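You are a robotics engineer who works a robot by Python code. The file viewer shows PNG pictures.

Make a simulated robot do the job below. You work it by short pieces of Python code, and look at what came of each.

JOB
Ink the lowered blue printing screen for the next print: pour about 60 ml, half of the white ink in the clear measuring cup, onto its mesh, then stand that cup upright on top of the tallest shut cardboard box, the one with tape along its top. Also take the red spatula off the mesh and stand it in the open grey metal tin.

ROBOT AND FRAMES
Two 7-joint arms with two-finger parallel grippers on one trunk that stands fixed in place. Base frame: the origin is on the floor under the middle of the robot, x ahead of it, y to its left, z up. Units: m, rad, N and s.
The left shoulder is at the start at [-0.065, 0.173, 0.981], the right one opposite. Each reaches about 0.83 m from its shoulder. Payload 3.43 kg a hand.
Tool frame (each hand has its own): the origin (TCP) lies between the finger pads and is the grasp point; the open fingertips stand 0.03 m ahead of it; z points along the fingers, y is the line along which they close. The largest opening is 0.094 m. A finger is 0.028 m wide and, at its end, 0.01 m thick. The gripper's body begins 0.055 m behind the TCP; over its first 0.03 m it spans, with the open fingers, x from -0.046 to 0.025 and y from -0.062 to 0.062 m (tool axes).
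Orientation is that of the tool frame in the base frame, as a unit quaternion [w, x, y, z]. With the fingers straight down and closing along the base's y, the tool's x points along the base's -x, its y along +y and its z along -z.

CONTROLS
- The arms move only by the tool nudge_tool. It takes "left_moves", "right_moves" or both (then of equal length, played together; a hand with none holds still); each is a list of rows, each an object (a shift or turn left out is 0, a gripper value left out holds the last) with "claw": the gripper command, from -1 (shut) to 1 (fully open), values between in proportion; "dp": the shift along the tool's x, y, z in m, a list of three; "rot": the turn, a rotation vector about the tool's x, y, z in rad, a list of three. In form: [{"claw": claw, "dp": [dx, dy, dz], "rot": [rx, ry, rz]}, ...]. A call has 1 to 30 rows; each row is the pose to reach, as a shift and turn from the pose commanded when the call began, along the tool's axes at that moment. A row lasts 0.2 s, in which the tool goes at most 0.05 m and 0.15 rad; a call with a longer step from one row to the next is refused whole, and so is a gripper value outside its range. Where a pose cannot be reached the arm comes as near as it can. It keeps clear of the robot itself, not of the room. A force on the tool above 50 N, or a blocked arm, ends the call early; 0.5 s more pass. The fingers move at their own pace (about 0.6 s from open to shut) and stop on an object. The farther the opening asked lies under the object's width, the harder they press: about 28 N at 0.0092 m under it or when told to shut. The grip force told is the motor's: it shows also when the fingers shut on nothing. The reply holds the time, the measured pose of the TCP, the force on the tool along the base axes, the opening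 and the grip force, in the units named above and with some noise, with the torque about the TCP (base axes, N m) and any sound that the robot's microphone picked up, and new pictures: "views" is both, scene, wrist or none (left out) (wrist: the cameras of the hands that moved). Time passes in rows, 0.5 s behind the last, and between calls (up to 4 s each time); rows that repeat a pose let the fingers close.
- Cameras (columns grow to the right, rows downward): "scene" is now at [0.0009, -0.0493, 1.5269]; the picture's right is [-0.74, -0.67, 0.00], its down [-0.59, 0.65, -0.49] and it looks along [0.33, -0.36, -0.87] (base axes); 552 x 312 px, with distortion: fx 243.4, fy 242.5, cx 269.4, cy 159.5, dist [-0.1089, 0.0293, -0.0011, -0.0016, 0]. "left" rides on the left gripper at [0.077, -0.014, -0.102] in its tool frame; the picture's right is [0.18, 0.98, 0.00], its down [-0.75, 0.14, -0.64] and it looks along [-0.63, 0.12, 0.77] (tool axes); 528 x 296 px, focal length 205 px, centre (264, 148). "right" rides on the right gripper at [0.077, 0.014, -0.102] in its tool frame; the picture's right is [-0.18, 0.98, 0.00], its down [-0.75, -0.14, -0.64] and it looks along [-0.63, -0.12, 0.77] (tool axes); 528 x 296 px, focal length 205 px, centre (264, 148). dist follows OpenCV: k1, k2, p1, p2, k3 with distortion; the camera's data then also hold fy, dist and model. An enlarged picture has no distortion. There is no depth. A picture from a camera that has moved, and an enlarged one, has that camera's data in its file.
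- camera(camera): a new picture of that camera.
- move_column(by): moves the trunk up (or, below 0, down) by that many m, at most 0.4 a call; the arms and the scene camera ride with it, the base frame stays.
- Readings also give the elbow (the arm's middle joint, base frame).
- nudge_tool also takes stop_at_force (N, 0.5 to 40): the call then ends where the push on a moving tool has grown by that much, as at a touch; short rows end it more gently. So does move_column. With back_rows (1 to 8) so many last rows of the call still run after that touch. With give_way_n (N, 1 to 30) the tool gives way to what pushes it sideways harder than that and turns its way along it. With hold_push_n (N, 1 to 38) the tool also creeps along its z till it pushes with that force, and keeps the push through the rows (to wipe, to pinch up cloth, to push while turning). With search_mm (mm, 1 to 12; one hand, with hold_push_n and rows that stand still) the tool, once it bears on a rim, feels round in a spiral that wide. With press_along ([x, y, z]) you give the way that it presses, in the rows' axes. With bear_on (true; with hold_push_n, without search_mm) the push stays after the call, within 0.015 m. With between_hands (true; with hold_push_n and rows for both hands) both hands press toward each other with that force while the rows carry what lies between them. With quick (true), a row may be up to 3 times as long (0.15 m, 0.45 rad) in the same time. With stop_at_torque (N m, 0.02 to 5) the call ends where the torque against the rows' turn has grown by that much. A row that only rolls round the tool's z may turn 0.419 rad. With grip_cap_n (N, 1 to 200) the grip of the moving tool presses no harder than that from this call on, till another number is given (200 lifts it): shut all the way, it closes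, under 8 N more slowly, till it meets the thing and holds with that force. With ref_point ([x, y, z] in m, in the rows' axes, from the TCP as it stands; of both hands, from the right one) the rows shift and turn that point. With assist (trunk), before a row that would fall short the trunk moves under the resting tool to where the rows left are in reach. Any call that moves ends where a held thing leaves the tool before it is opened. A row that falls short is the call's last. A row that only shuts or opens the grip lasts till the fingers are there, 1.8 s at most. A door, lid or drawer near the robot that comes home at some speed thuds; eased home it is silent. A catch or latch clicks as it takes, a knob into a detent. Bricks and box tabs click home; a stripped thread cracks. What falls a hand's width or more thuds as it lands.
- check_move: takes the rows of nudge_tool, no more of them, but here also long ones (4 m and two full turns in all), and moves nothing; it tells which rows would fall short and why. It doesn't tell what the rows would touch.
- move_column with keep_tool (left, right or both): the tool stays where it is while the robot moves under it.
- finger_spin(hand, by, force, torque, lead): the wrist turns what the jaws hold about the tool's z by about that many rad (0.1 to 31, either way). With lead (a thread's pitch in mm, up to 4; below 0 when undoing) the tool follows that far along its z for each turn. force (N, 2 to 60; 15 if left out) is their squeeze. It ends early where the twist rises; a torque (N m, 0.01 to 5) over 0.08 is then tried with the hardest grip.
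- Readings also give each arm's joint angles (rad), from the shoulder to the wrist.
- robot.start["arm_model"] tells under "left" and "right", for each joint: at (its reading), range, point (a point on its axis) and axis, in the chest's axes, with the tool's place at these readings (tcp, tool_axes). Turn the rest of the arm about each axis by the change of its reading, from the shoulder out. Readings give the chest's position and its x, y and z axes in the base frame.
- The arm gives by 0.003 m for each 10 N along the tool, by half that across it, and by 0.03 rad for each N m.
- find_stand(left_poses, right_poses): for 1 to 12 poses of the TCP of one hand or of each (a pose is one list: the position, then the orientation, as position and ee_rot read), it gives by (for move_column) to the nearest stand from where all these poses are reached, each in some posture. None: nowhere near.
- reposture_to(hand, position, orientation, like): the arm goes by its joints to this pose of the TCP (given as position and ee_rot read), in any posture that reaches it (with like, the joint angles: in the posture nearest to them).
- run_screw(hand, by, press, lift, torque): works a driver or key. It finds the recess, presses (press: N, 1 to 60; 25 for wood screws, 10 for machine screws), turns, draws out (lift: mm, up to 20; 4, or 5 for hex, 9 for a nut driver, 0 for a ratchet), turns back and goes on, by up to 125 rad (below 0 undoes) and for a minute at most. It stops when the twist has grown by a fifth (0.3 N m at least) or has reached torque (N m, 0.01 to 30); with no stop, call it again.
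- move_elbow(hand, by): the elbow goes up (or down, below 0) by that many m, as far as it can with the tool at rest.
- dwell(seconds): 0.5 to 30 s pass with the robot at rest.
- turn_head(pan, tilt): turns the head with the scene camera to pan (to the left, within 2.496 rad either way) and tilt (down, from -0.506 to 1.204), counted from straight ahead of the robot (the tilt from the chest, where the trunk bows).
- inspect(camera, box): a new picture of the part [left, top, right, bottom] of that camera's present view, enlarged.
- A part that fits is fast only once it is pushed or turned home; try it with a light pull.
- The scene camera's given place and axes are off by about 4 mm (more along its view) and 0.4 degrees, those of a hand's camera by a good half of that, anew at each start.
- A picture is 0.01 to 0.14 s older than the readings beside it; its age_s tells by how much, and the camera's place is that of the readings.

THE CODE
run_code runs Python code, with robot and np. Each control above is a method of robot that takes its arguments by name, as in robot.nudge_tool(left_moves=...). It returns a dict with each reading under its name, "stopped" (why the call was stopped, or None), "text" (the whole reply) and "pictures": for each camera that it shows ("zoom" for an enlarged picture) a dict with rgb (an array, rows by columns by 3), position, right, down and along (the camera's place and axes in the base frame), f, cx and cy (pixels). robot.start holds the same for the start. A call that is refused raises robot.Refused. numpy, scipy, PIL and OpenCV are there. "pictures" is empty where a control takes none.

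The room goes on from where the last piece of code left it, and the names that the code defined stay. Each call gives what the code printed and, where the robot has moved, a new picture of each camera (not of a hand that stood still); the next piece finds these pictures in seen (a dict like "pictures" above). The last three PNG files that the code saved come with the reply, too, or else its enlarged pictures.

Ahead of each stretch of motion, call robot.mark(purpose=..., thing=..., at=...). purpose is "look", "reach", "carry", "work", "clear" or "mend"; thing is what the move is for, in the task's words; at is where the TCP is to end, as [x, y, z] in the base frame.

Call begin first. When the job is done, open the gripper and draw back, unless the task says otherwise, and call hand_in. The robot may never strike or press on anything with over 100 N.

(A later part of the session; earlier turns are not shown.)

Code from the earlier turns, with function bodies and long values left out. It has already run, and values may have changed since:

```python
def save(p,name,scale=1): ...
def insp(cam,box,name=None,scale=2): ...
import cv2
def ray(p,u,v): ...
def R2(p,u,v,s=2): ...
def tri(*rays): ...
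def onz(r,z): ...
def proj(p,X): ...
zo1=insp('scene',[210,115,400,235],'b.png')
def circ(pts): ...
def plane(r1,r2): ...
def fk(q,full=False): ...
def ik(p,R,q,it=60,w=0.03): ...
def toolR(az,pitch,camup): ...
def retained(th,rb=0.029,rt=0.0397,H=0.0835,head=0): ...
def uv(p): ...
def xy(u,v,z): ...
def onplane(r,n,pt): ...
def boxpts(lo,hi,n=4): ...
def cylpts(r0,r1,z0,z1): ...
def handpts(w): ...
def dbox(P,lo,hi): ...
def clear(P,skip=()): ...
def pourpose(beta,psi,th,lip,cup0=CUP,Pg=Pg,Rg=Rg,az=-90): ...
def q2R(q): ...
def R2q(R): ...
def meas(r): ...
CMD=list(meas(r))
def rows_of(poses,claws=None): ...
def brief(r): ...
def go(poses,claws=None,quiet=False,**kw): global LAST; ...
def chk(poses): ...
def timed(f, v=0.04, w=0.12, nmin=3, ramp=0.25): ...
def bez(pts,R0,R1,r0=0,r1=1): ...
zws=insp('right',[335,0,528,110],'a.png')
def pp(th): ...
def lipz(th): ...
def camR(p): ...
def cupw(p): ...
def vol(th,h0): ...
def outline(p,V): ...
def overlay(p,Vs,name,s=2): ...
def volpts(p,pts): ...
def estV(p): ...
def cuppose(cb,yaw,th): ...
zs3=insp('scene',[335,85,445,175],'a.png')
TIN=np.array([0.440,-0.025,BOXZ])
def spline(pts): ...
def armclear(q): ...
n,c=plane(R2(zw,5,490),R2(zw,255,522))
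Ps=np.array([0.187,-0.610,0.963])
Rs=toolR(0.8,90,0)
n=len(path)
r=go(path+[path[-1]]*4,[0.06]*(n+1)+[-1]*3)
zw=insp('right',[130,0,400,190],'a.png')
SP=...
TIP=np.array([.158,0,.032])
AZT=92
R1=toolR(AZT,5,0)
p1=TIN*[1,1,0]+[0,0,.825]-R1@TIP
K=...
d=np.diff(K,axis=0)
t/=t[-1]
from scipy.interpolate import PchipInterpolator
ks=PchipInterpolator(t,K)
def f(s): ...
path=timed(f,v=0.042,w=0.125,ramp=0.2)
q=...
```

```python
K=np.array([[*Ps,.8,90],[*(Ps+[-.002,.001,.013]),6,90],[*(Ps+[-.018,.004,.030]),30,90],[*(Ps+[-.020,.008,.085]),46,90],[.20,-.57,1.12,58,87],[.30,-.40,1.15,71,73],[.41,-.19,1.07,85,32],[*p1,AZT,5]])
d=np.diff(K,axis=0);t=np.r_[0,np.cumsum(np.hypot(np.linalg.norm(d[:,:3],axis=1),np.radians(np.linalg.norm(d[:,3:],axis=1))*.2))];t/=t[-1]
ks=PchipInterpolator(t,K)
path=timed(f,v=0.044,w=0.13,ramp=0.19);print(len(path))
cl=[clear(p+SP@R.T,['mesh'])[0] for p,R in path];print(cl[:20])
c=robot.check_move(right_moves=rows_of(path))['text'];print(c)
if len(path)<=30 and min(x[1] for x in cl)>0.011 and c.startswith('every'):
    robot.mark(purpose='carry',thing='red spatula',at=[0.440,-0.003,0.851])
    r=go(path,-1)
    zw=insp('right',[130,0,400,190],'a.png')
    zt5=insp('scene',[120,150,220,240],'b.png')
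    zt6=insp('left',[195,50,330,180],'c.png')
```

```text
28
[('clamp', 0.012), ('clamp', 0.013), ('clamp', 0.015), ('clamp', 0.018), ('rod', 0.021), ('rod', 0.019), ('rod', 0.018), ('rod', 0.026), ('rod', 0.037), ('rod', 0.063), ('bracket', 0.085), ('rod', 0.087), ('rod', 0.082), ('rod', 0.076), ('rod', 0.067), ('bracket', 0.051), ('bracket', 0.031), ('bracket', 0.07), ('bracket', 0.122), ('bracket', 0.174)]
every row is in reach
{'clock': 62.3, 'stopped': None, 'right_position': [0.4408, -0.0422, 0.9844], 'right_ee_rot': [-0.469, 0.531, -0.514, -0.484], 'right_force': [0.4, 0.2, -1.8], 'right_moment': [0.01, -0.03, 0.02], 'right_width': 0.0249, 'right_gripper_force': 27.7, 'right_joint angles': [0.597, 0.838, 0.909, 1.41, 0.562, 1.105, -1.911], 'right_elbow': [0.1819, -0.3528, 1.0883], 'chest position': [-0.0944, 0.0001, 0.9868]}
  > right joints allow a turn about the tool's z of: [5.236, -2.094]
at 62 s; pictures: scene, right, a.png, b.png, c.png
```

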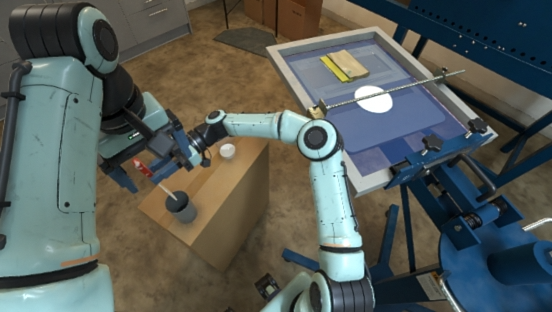

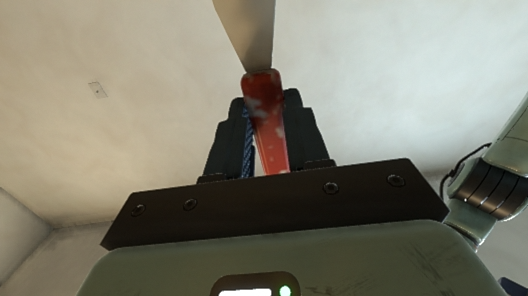

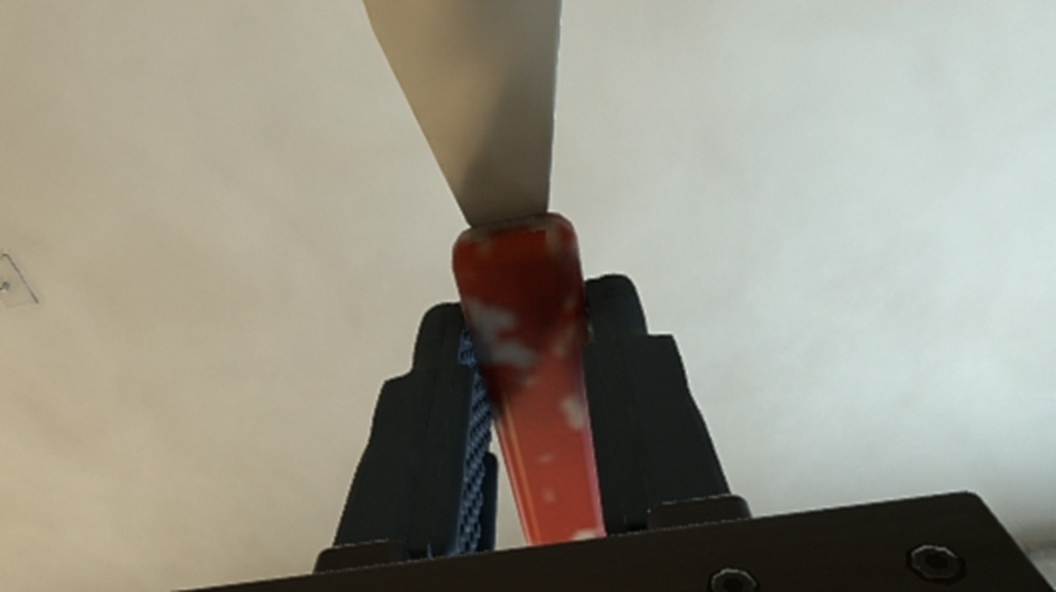

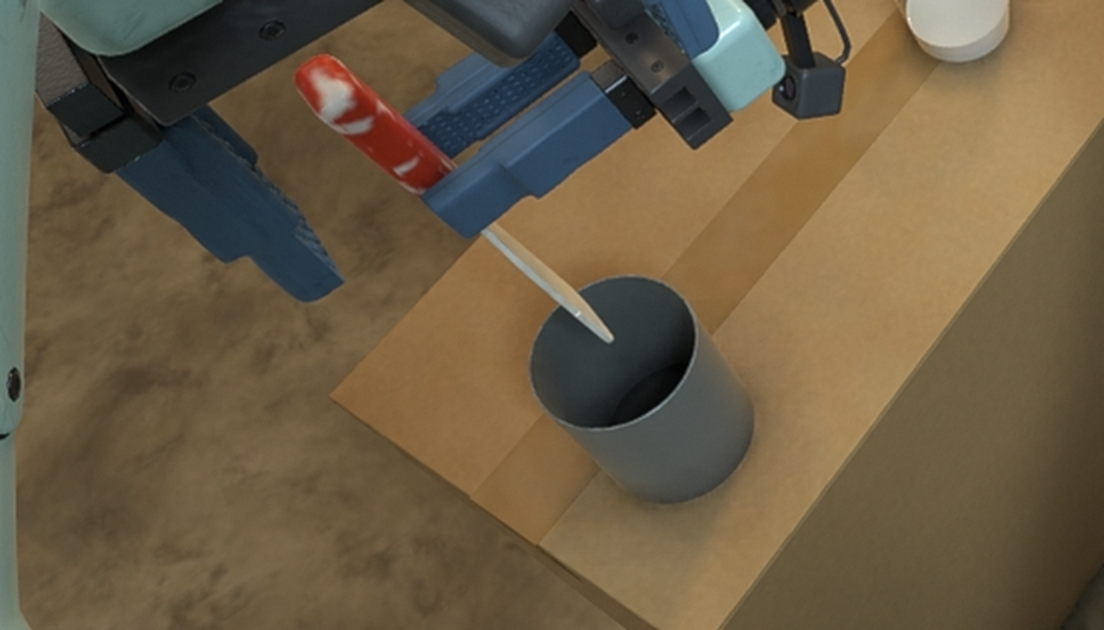

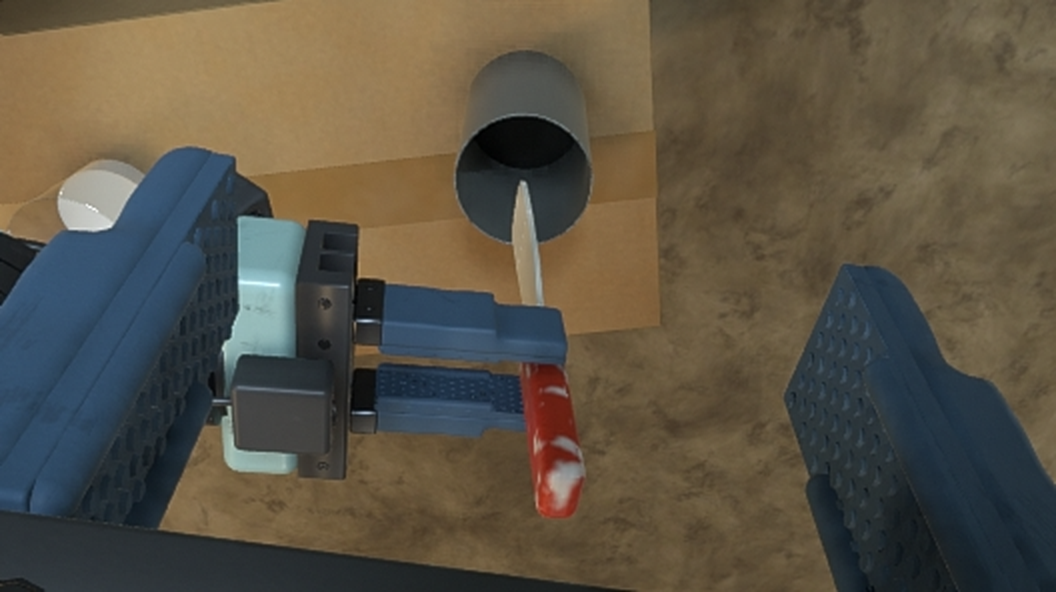

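```python
p,R=meas(r);tip=p+R@TIP;print('model tip',tip)
print('scene',onz(R2(zt5,611,342),tip[2])[:2]-[0.4387,-0.0223],'left',onz(R2(zt6,523,181),tip[2])[:2]-[0.4417,-0.0278])
print('scene blade near neck',R.T@(onplane(R2(zt5,488,227),R[:,1],p)-p), 'left blade',R.T@(onplane(R2(zt6,533,303),R[:,1],p)-p))
print('scene tip',R.T@(onplane(R2(zt5,611,342),R[:,1],p)-p), 'left tip',R.T@(onplane(R2(zt6,523,181),R[:,1],p)-p))
fw=toolR(AZT,0,0)[:,2]
def tinpose(off,z,pit):
    R=toolR(AZT,pit,0);return TIN*[1,1,0]+fw*off+[0,0,z]-R@TIP,R
def g(s): 
    a=s*s*(3-2*s);return tinpose(.012*a,.825+(0.702-.825)*s,5+9.5*a)
for P in [g(.3),g(.6),g(1),tinpose(.012,.689,14.5)]:
    H=P[0]+handpts(.06)@P[1].T;S=P[0]+SP@P[1].T
    dh=np.hypot(np.maximum(np.linalg.norm(H[:,:2]-TIN[:2],axis=1)-.04,0),np.maximum(H[:,2]-.798,0)).min()
    print(P[0].round(3),'hand-tin',dh.round(3),'blade r',np.linalg.norm(S[S[:,2]<.8,:2]-TIN[:2],axis=1).max().round(4))
```

```text
model tip [ 0.4403284  -0.02486273  0.82412774]
scene [-0.0103 -0.0017] left [-0.0127 -0.0027]
scene blade near neck [ 4.49110251e-02 -1.31751116e-16  3.15232044e-02] left blade [ 5.22327299e-02 -5.70219888e-17  2.44096148e-02]
scene tip [ 1.77746385e-01 -3.77453565e-17  3.53135178e-02] left tip [1.84253028e-01 3.33471462e-18 3.04753432e-02]
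[ 0.44  -0.035  0.949] hand-tin 0.092 blade r 0.0124
[ 0.44  -0.018  0.912] hand-tin 0.067 blade r 0.025
[ 0.439 -0.004  0.863] hand-tin 0.046 blade r 0.0412
[ 0.439 -0.004  0.85 ] hand-tin 0.034 blade r 0.044
at 62 s; pictures: none, as the robot has not moved
```

```python
OFF=.014
def g(s): 
    a=s*s*(3-2*s);return tinpose(OFF*a,.825+(0.700-.825)*s,5+9.5*a)
robot.mark(purpose='carry',thing='red spatula',at=tinpose(OFF,.689,14.5)[0].round(4).tolist())
r=go(timed(g,v=0.018,ramp=0.3),-1)
if not r['stopped']:
    r=go([tinpose(OFF,.700-.002*i,14.5) for i in range(1,11)],-1,stop_at_force=2.0)
zw=insp('right',[130,0,400,190],'a.png')
zt5=insp('scene',[140,170,210,232],'b.png')
zt6=insp('left',[215,50,310,135],'c.png')
```

```text
{'clock': 65.0, 'stopped': None, 'right_position': [0.4403, 0.0001, 0.8616], 'right_ee_rot': [-0.424, 0.569, -0.55, -0.44], 'right_force': [-0.3, -0.6, -0.2], 'right_moment': [-0.06, -0.03, -0.01], 'right_width': 0.0249, 'right_gripper_force': 28.1, 'right_joint angles': [0.492, 1.0, 0.775, 1.421, 0.422, 0.925, -1.998], 'right_elbow': [0.2123, -0.3292, 1.0397], 'chest position': [-0.0944, 0.0001, 0.9868]}
  > right joints allow a turn about the tool's z of: [5.411, -1.92]
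{'clock': 66.9, 'stopped': "stopped in row 7 (right hand): the force on the tool changed by as much as was asked; the commanded pose now lies on the row's line, as far along as the tool got", 'right_position': [0.4378, -0.0025, 0.8511], 'right_ee_rot': [-0.424, 0.569, -0.55, -0.44], 'right_force': [0.7, 0.3, 0.8], 'right_moment': [-0.05, -0.04, 0.03], 'right_width': 0.0249, 'right_gripper_force': 27.5, 'right_joint angles': [0.496, 1.019, 0.77, 1.412, 0.415, 0.925, -2.011], 'right_elbow': [0.2098, -0.3328, 1.0379], 'chest position': [-0.0944, 0.0001, 0.9868]}
  > right joints allow a turn about the tool's z of: [5.411, -1.92]
  > stopped in row 7 (right hand): the force on the tool changed by as much as was asked; the commanded pose now lies on the row's line, as far along as the tool got
at 67 s; pictures: scene, right, a.png, b.png, c.png
```

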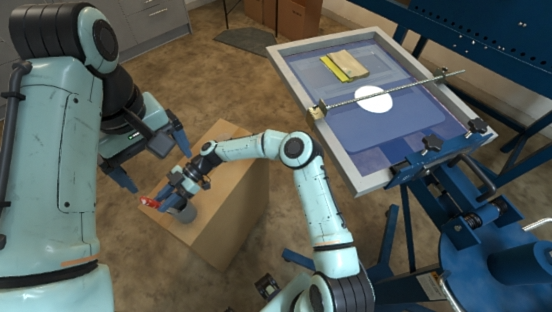

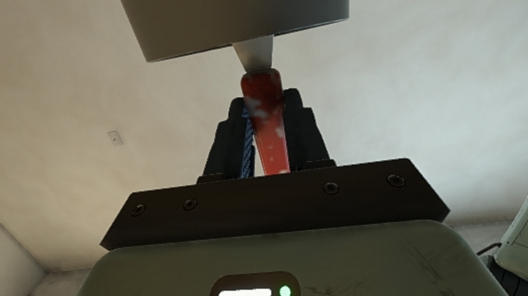

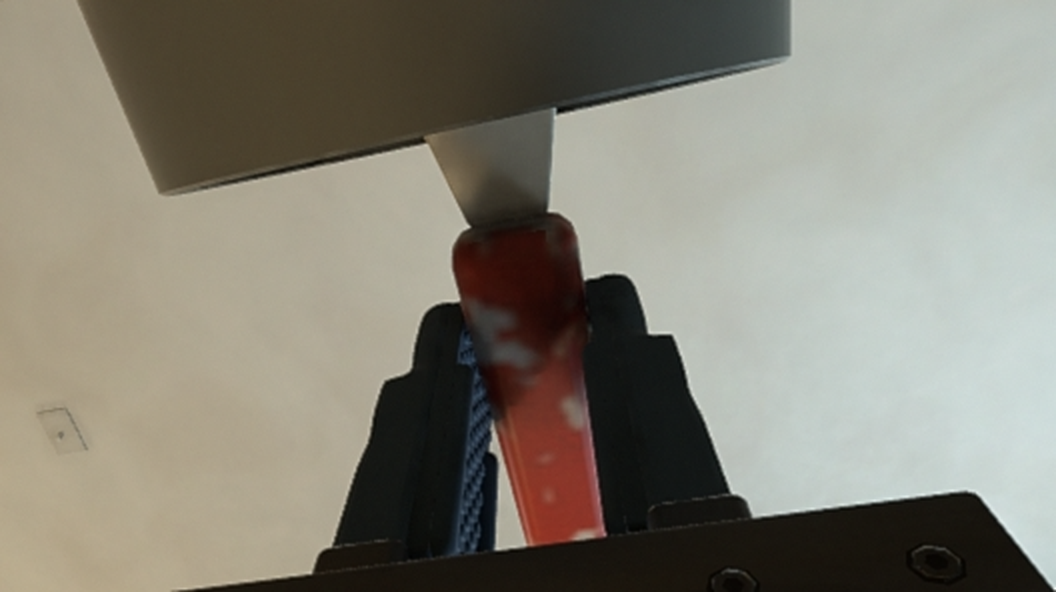

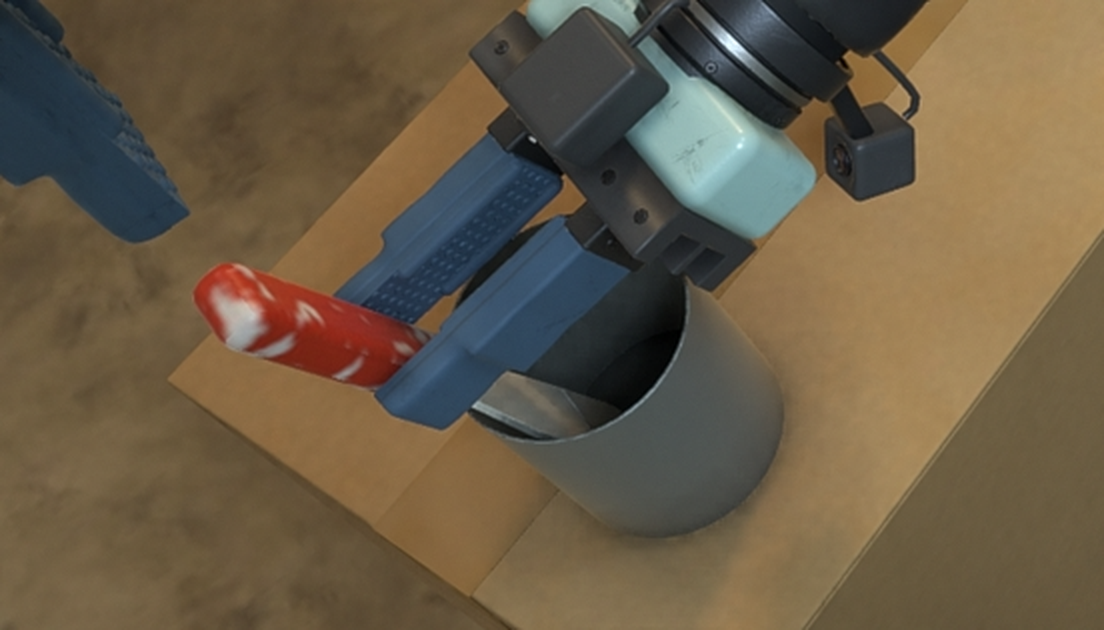

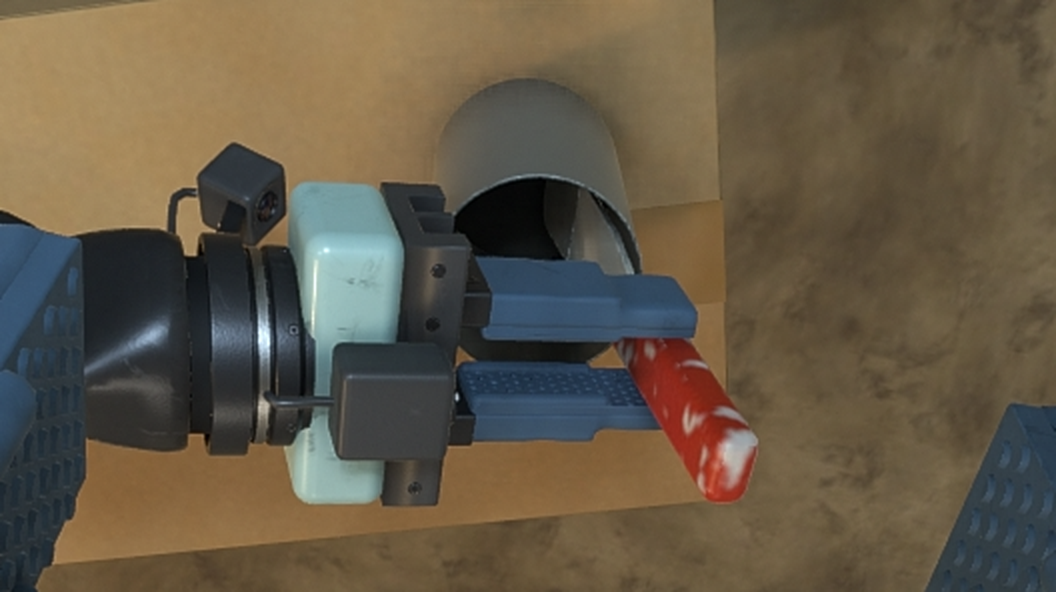

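```python
P0,R0=CMD[0].copy(),CMD[1].copy()
Pe=P0+[0.0,-.10,.14]
pb=timed(bez([P0,P0-.07*R0[:,2],Pe],R0,toolR(AZT-4,28,0)),v=0.028,ramp=0.3)
q=np.array(r['right_joint angles']);cs=[]
for P in pb:
    q,e=ik(*P,q,it=12,w=0);cs.append(armclear(q)[1])
print(cs,q.round(2));chk(pb)
if min(cs)>0.1:
    robot.mark(purpose='clear',thing='red spatula',at=Pe.round(4).tolist())
    r=go([(P0,R0)]*4+pb,[-.34,-.3,0,.3]+list(np.linspace(.4,1,len(pb))))
zt5=insp('scene',[120,120,280,240],'a.png')
zt6=insp('left',[215,50,310,135],'b.png')
zs5=insp('scene',[270,20,500,200],'c.png')
```

```text
[0.129, 0.13, 0.134, 0.139, 0.145, 0.152, 0.159, 0.165, 0.168, 0.169] [ 0.56  0.58  0.74  1.41  0.38  1.14 -1.74]
every row is in reach
{'clock': 70.5, 'stopped': None, 'right_position': [0.4389, -0.1013, 0.9915], 'right_ee_rot': [0.372, -0.596, 0.615, 0.357], 'right_force': [0.0, -0.6, -1.1], 'right_moment': [0.01, 0.0, -0.02], 'right_width': 0.094, 'right_gripper_force': 0.2, 'right_joint angles': [0.564, 0.583, 0.752, 1.401, 0.379, 1.136, -1.73], 'right_elbow': [0.1477, -0.3431, 1.1594], 'chest position': [-0.0944, 0.0001, 0.9868]}
  > right joints allow a turn about the tool's z of: [5.061, -2.094]
at 71 s; pictures: scene, right, a.png, b.png, c.png
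```

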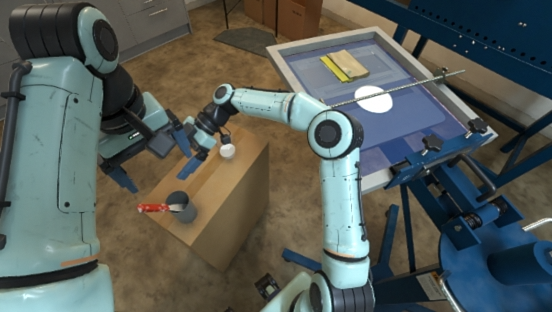

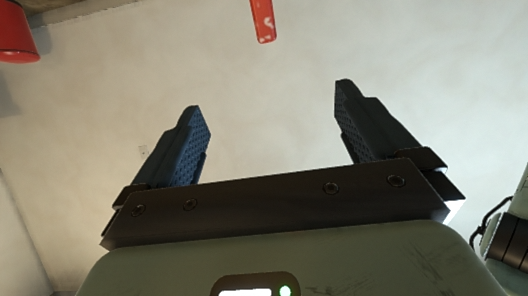

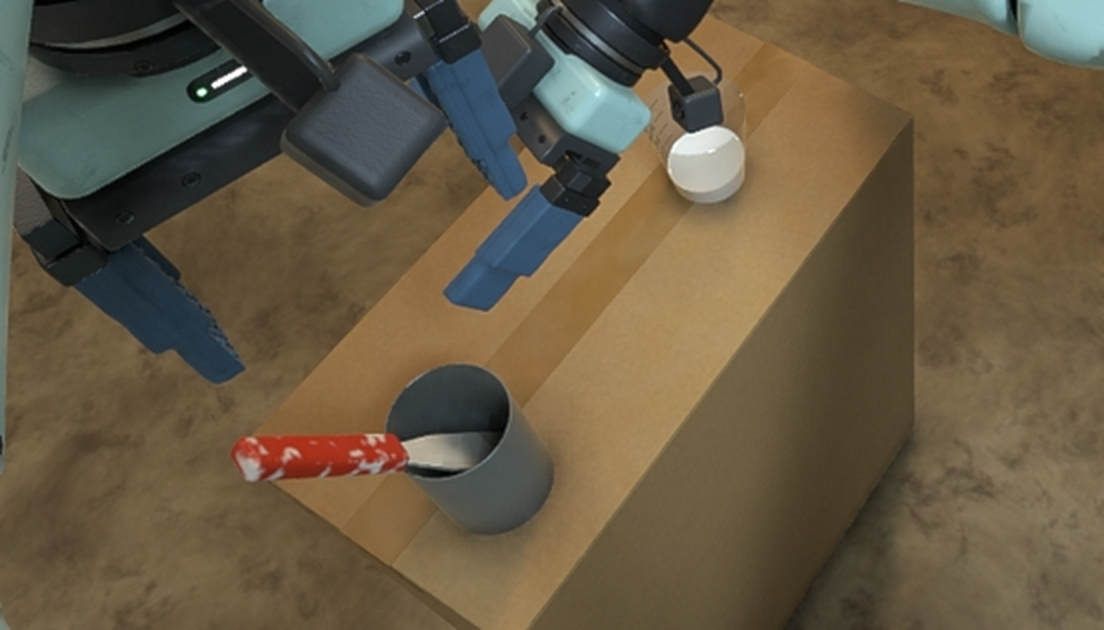

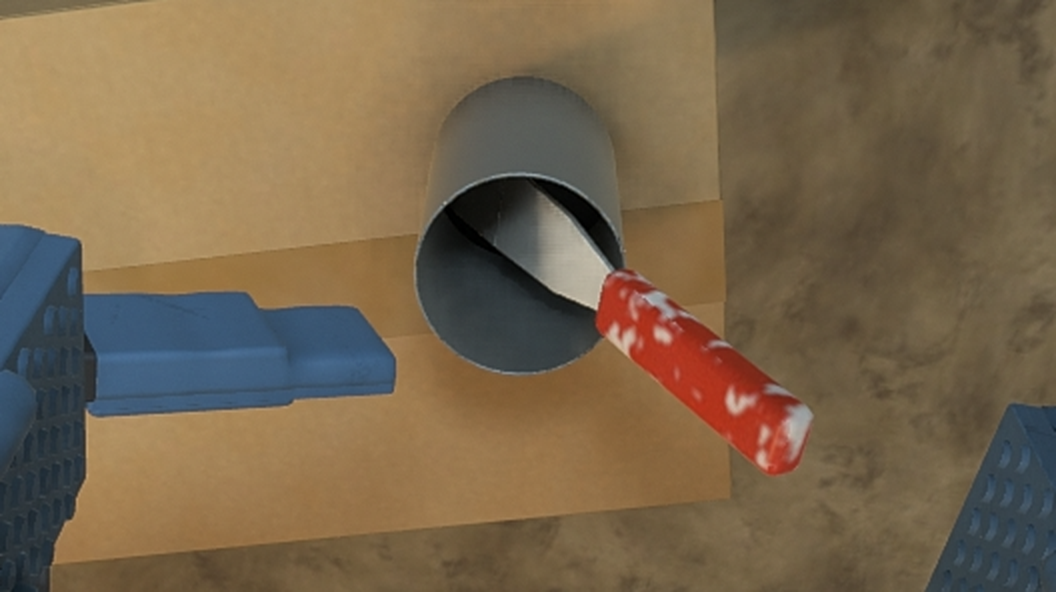

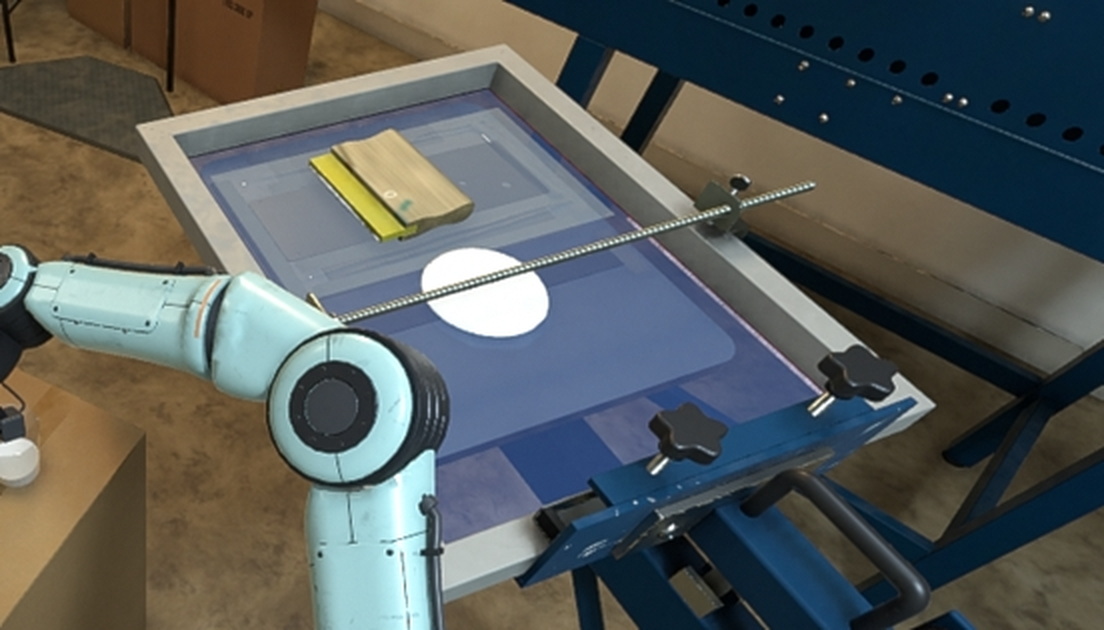

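```python
robot.dwell(seconds=1.5)
zt7=insp('left',[215,50,310,135],'a.png')
zt8=insp('scene',[125,175,210,235],'b.png')
print('tin rim',circ([onz(R2(zt7,*q),.798) for q in [(414,270),(623,255),(520,173),(520,374),(445,205)]]))
print('picture change',np.abs(cv2.GaussianBlur(zt7['rgb'].astype(float)-zt6['rgb'].astype(float),(0,0),2)).max())
```

```text
tin rim (array([ 0.4413, -0.0288,  0.0394]), np.float64(0.0005))
picture change 15.128847275664752
at 72 s; pictures: scene, a.png, b.png
```

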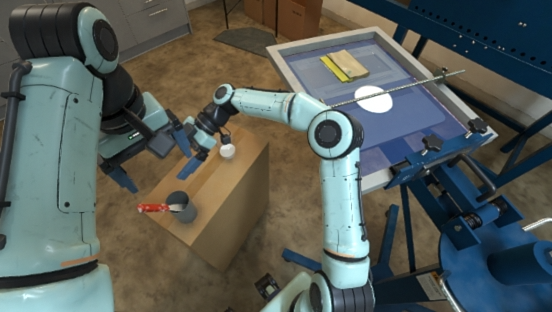

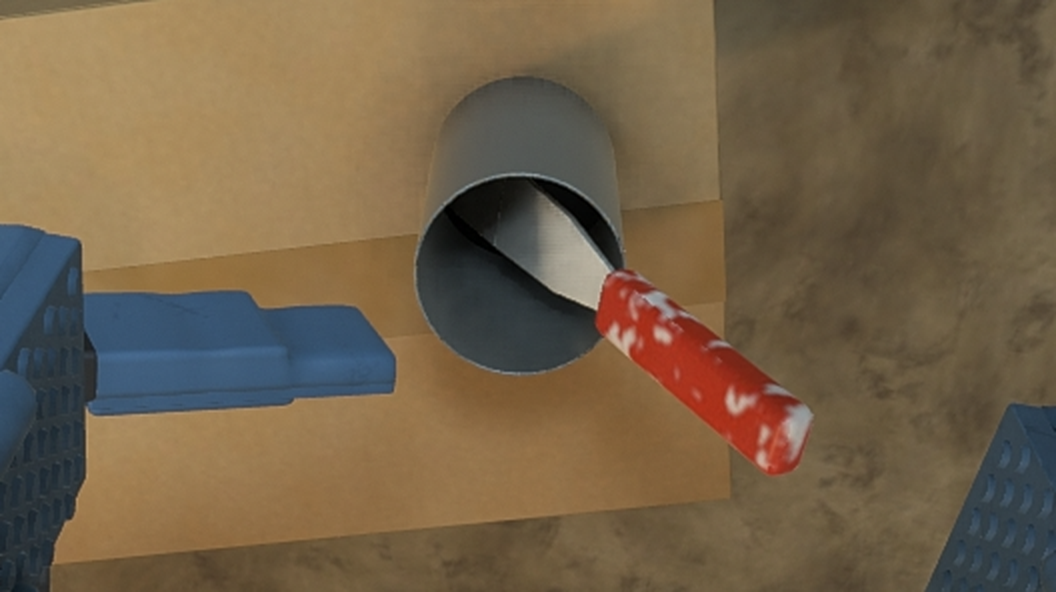

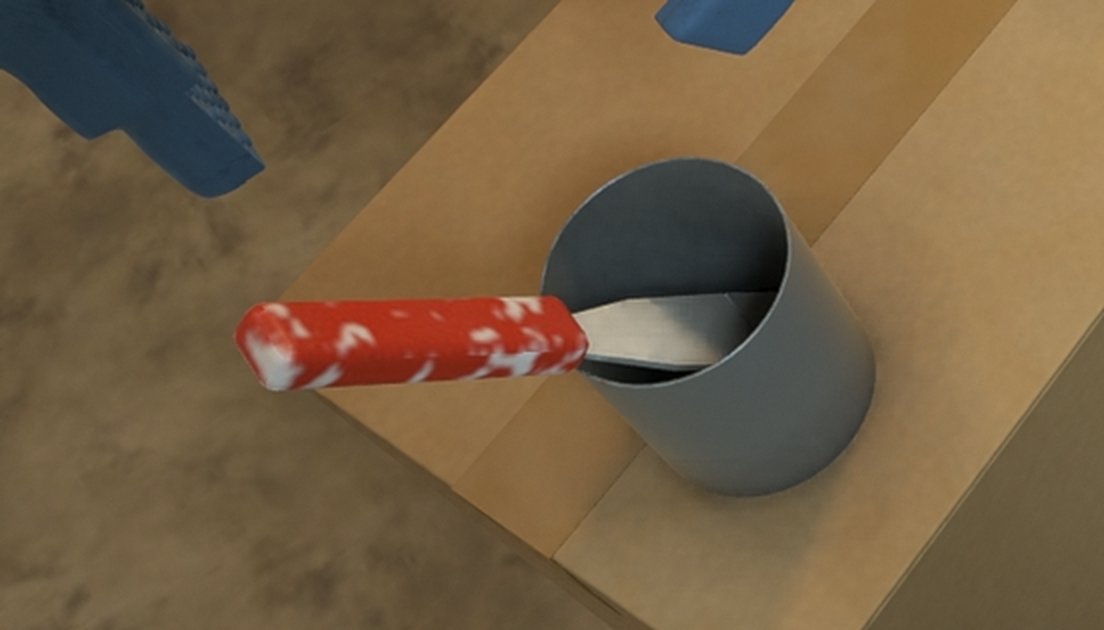

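Request:
hand_in()

```text
Handed in.
```

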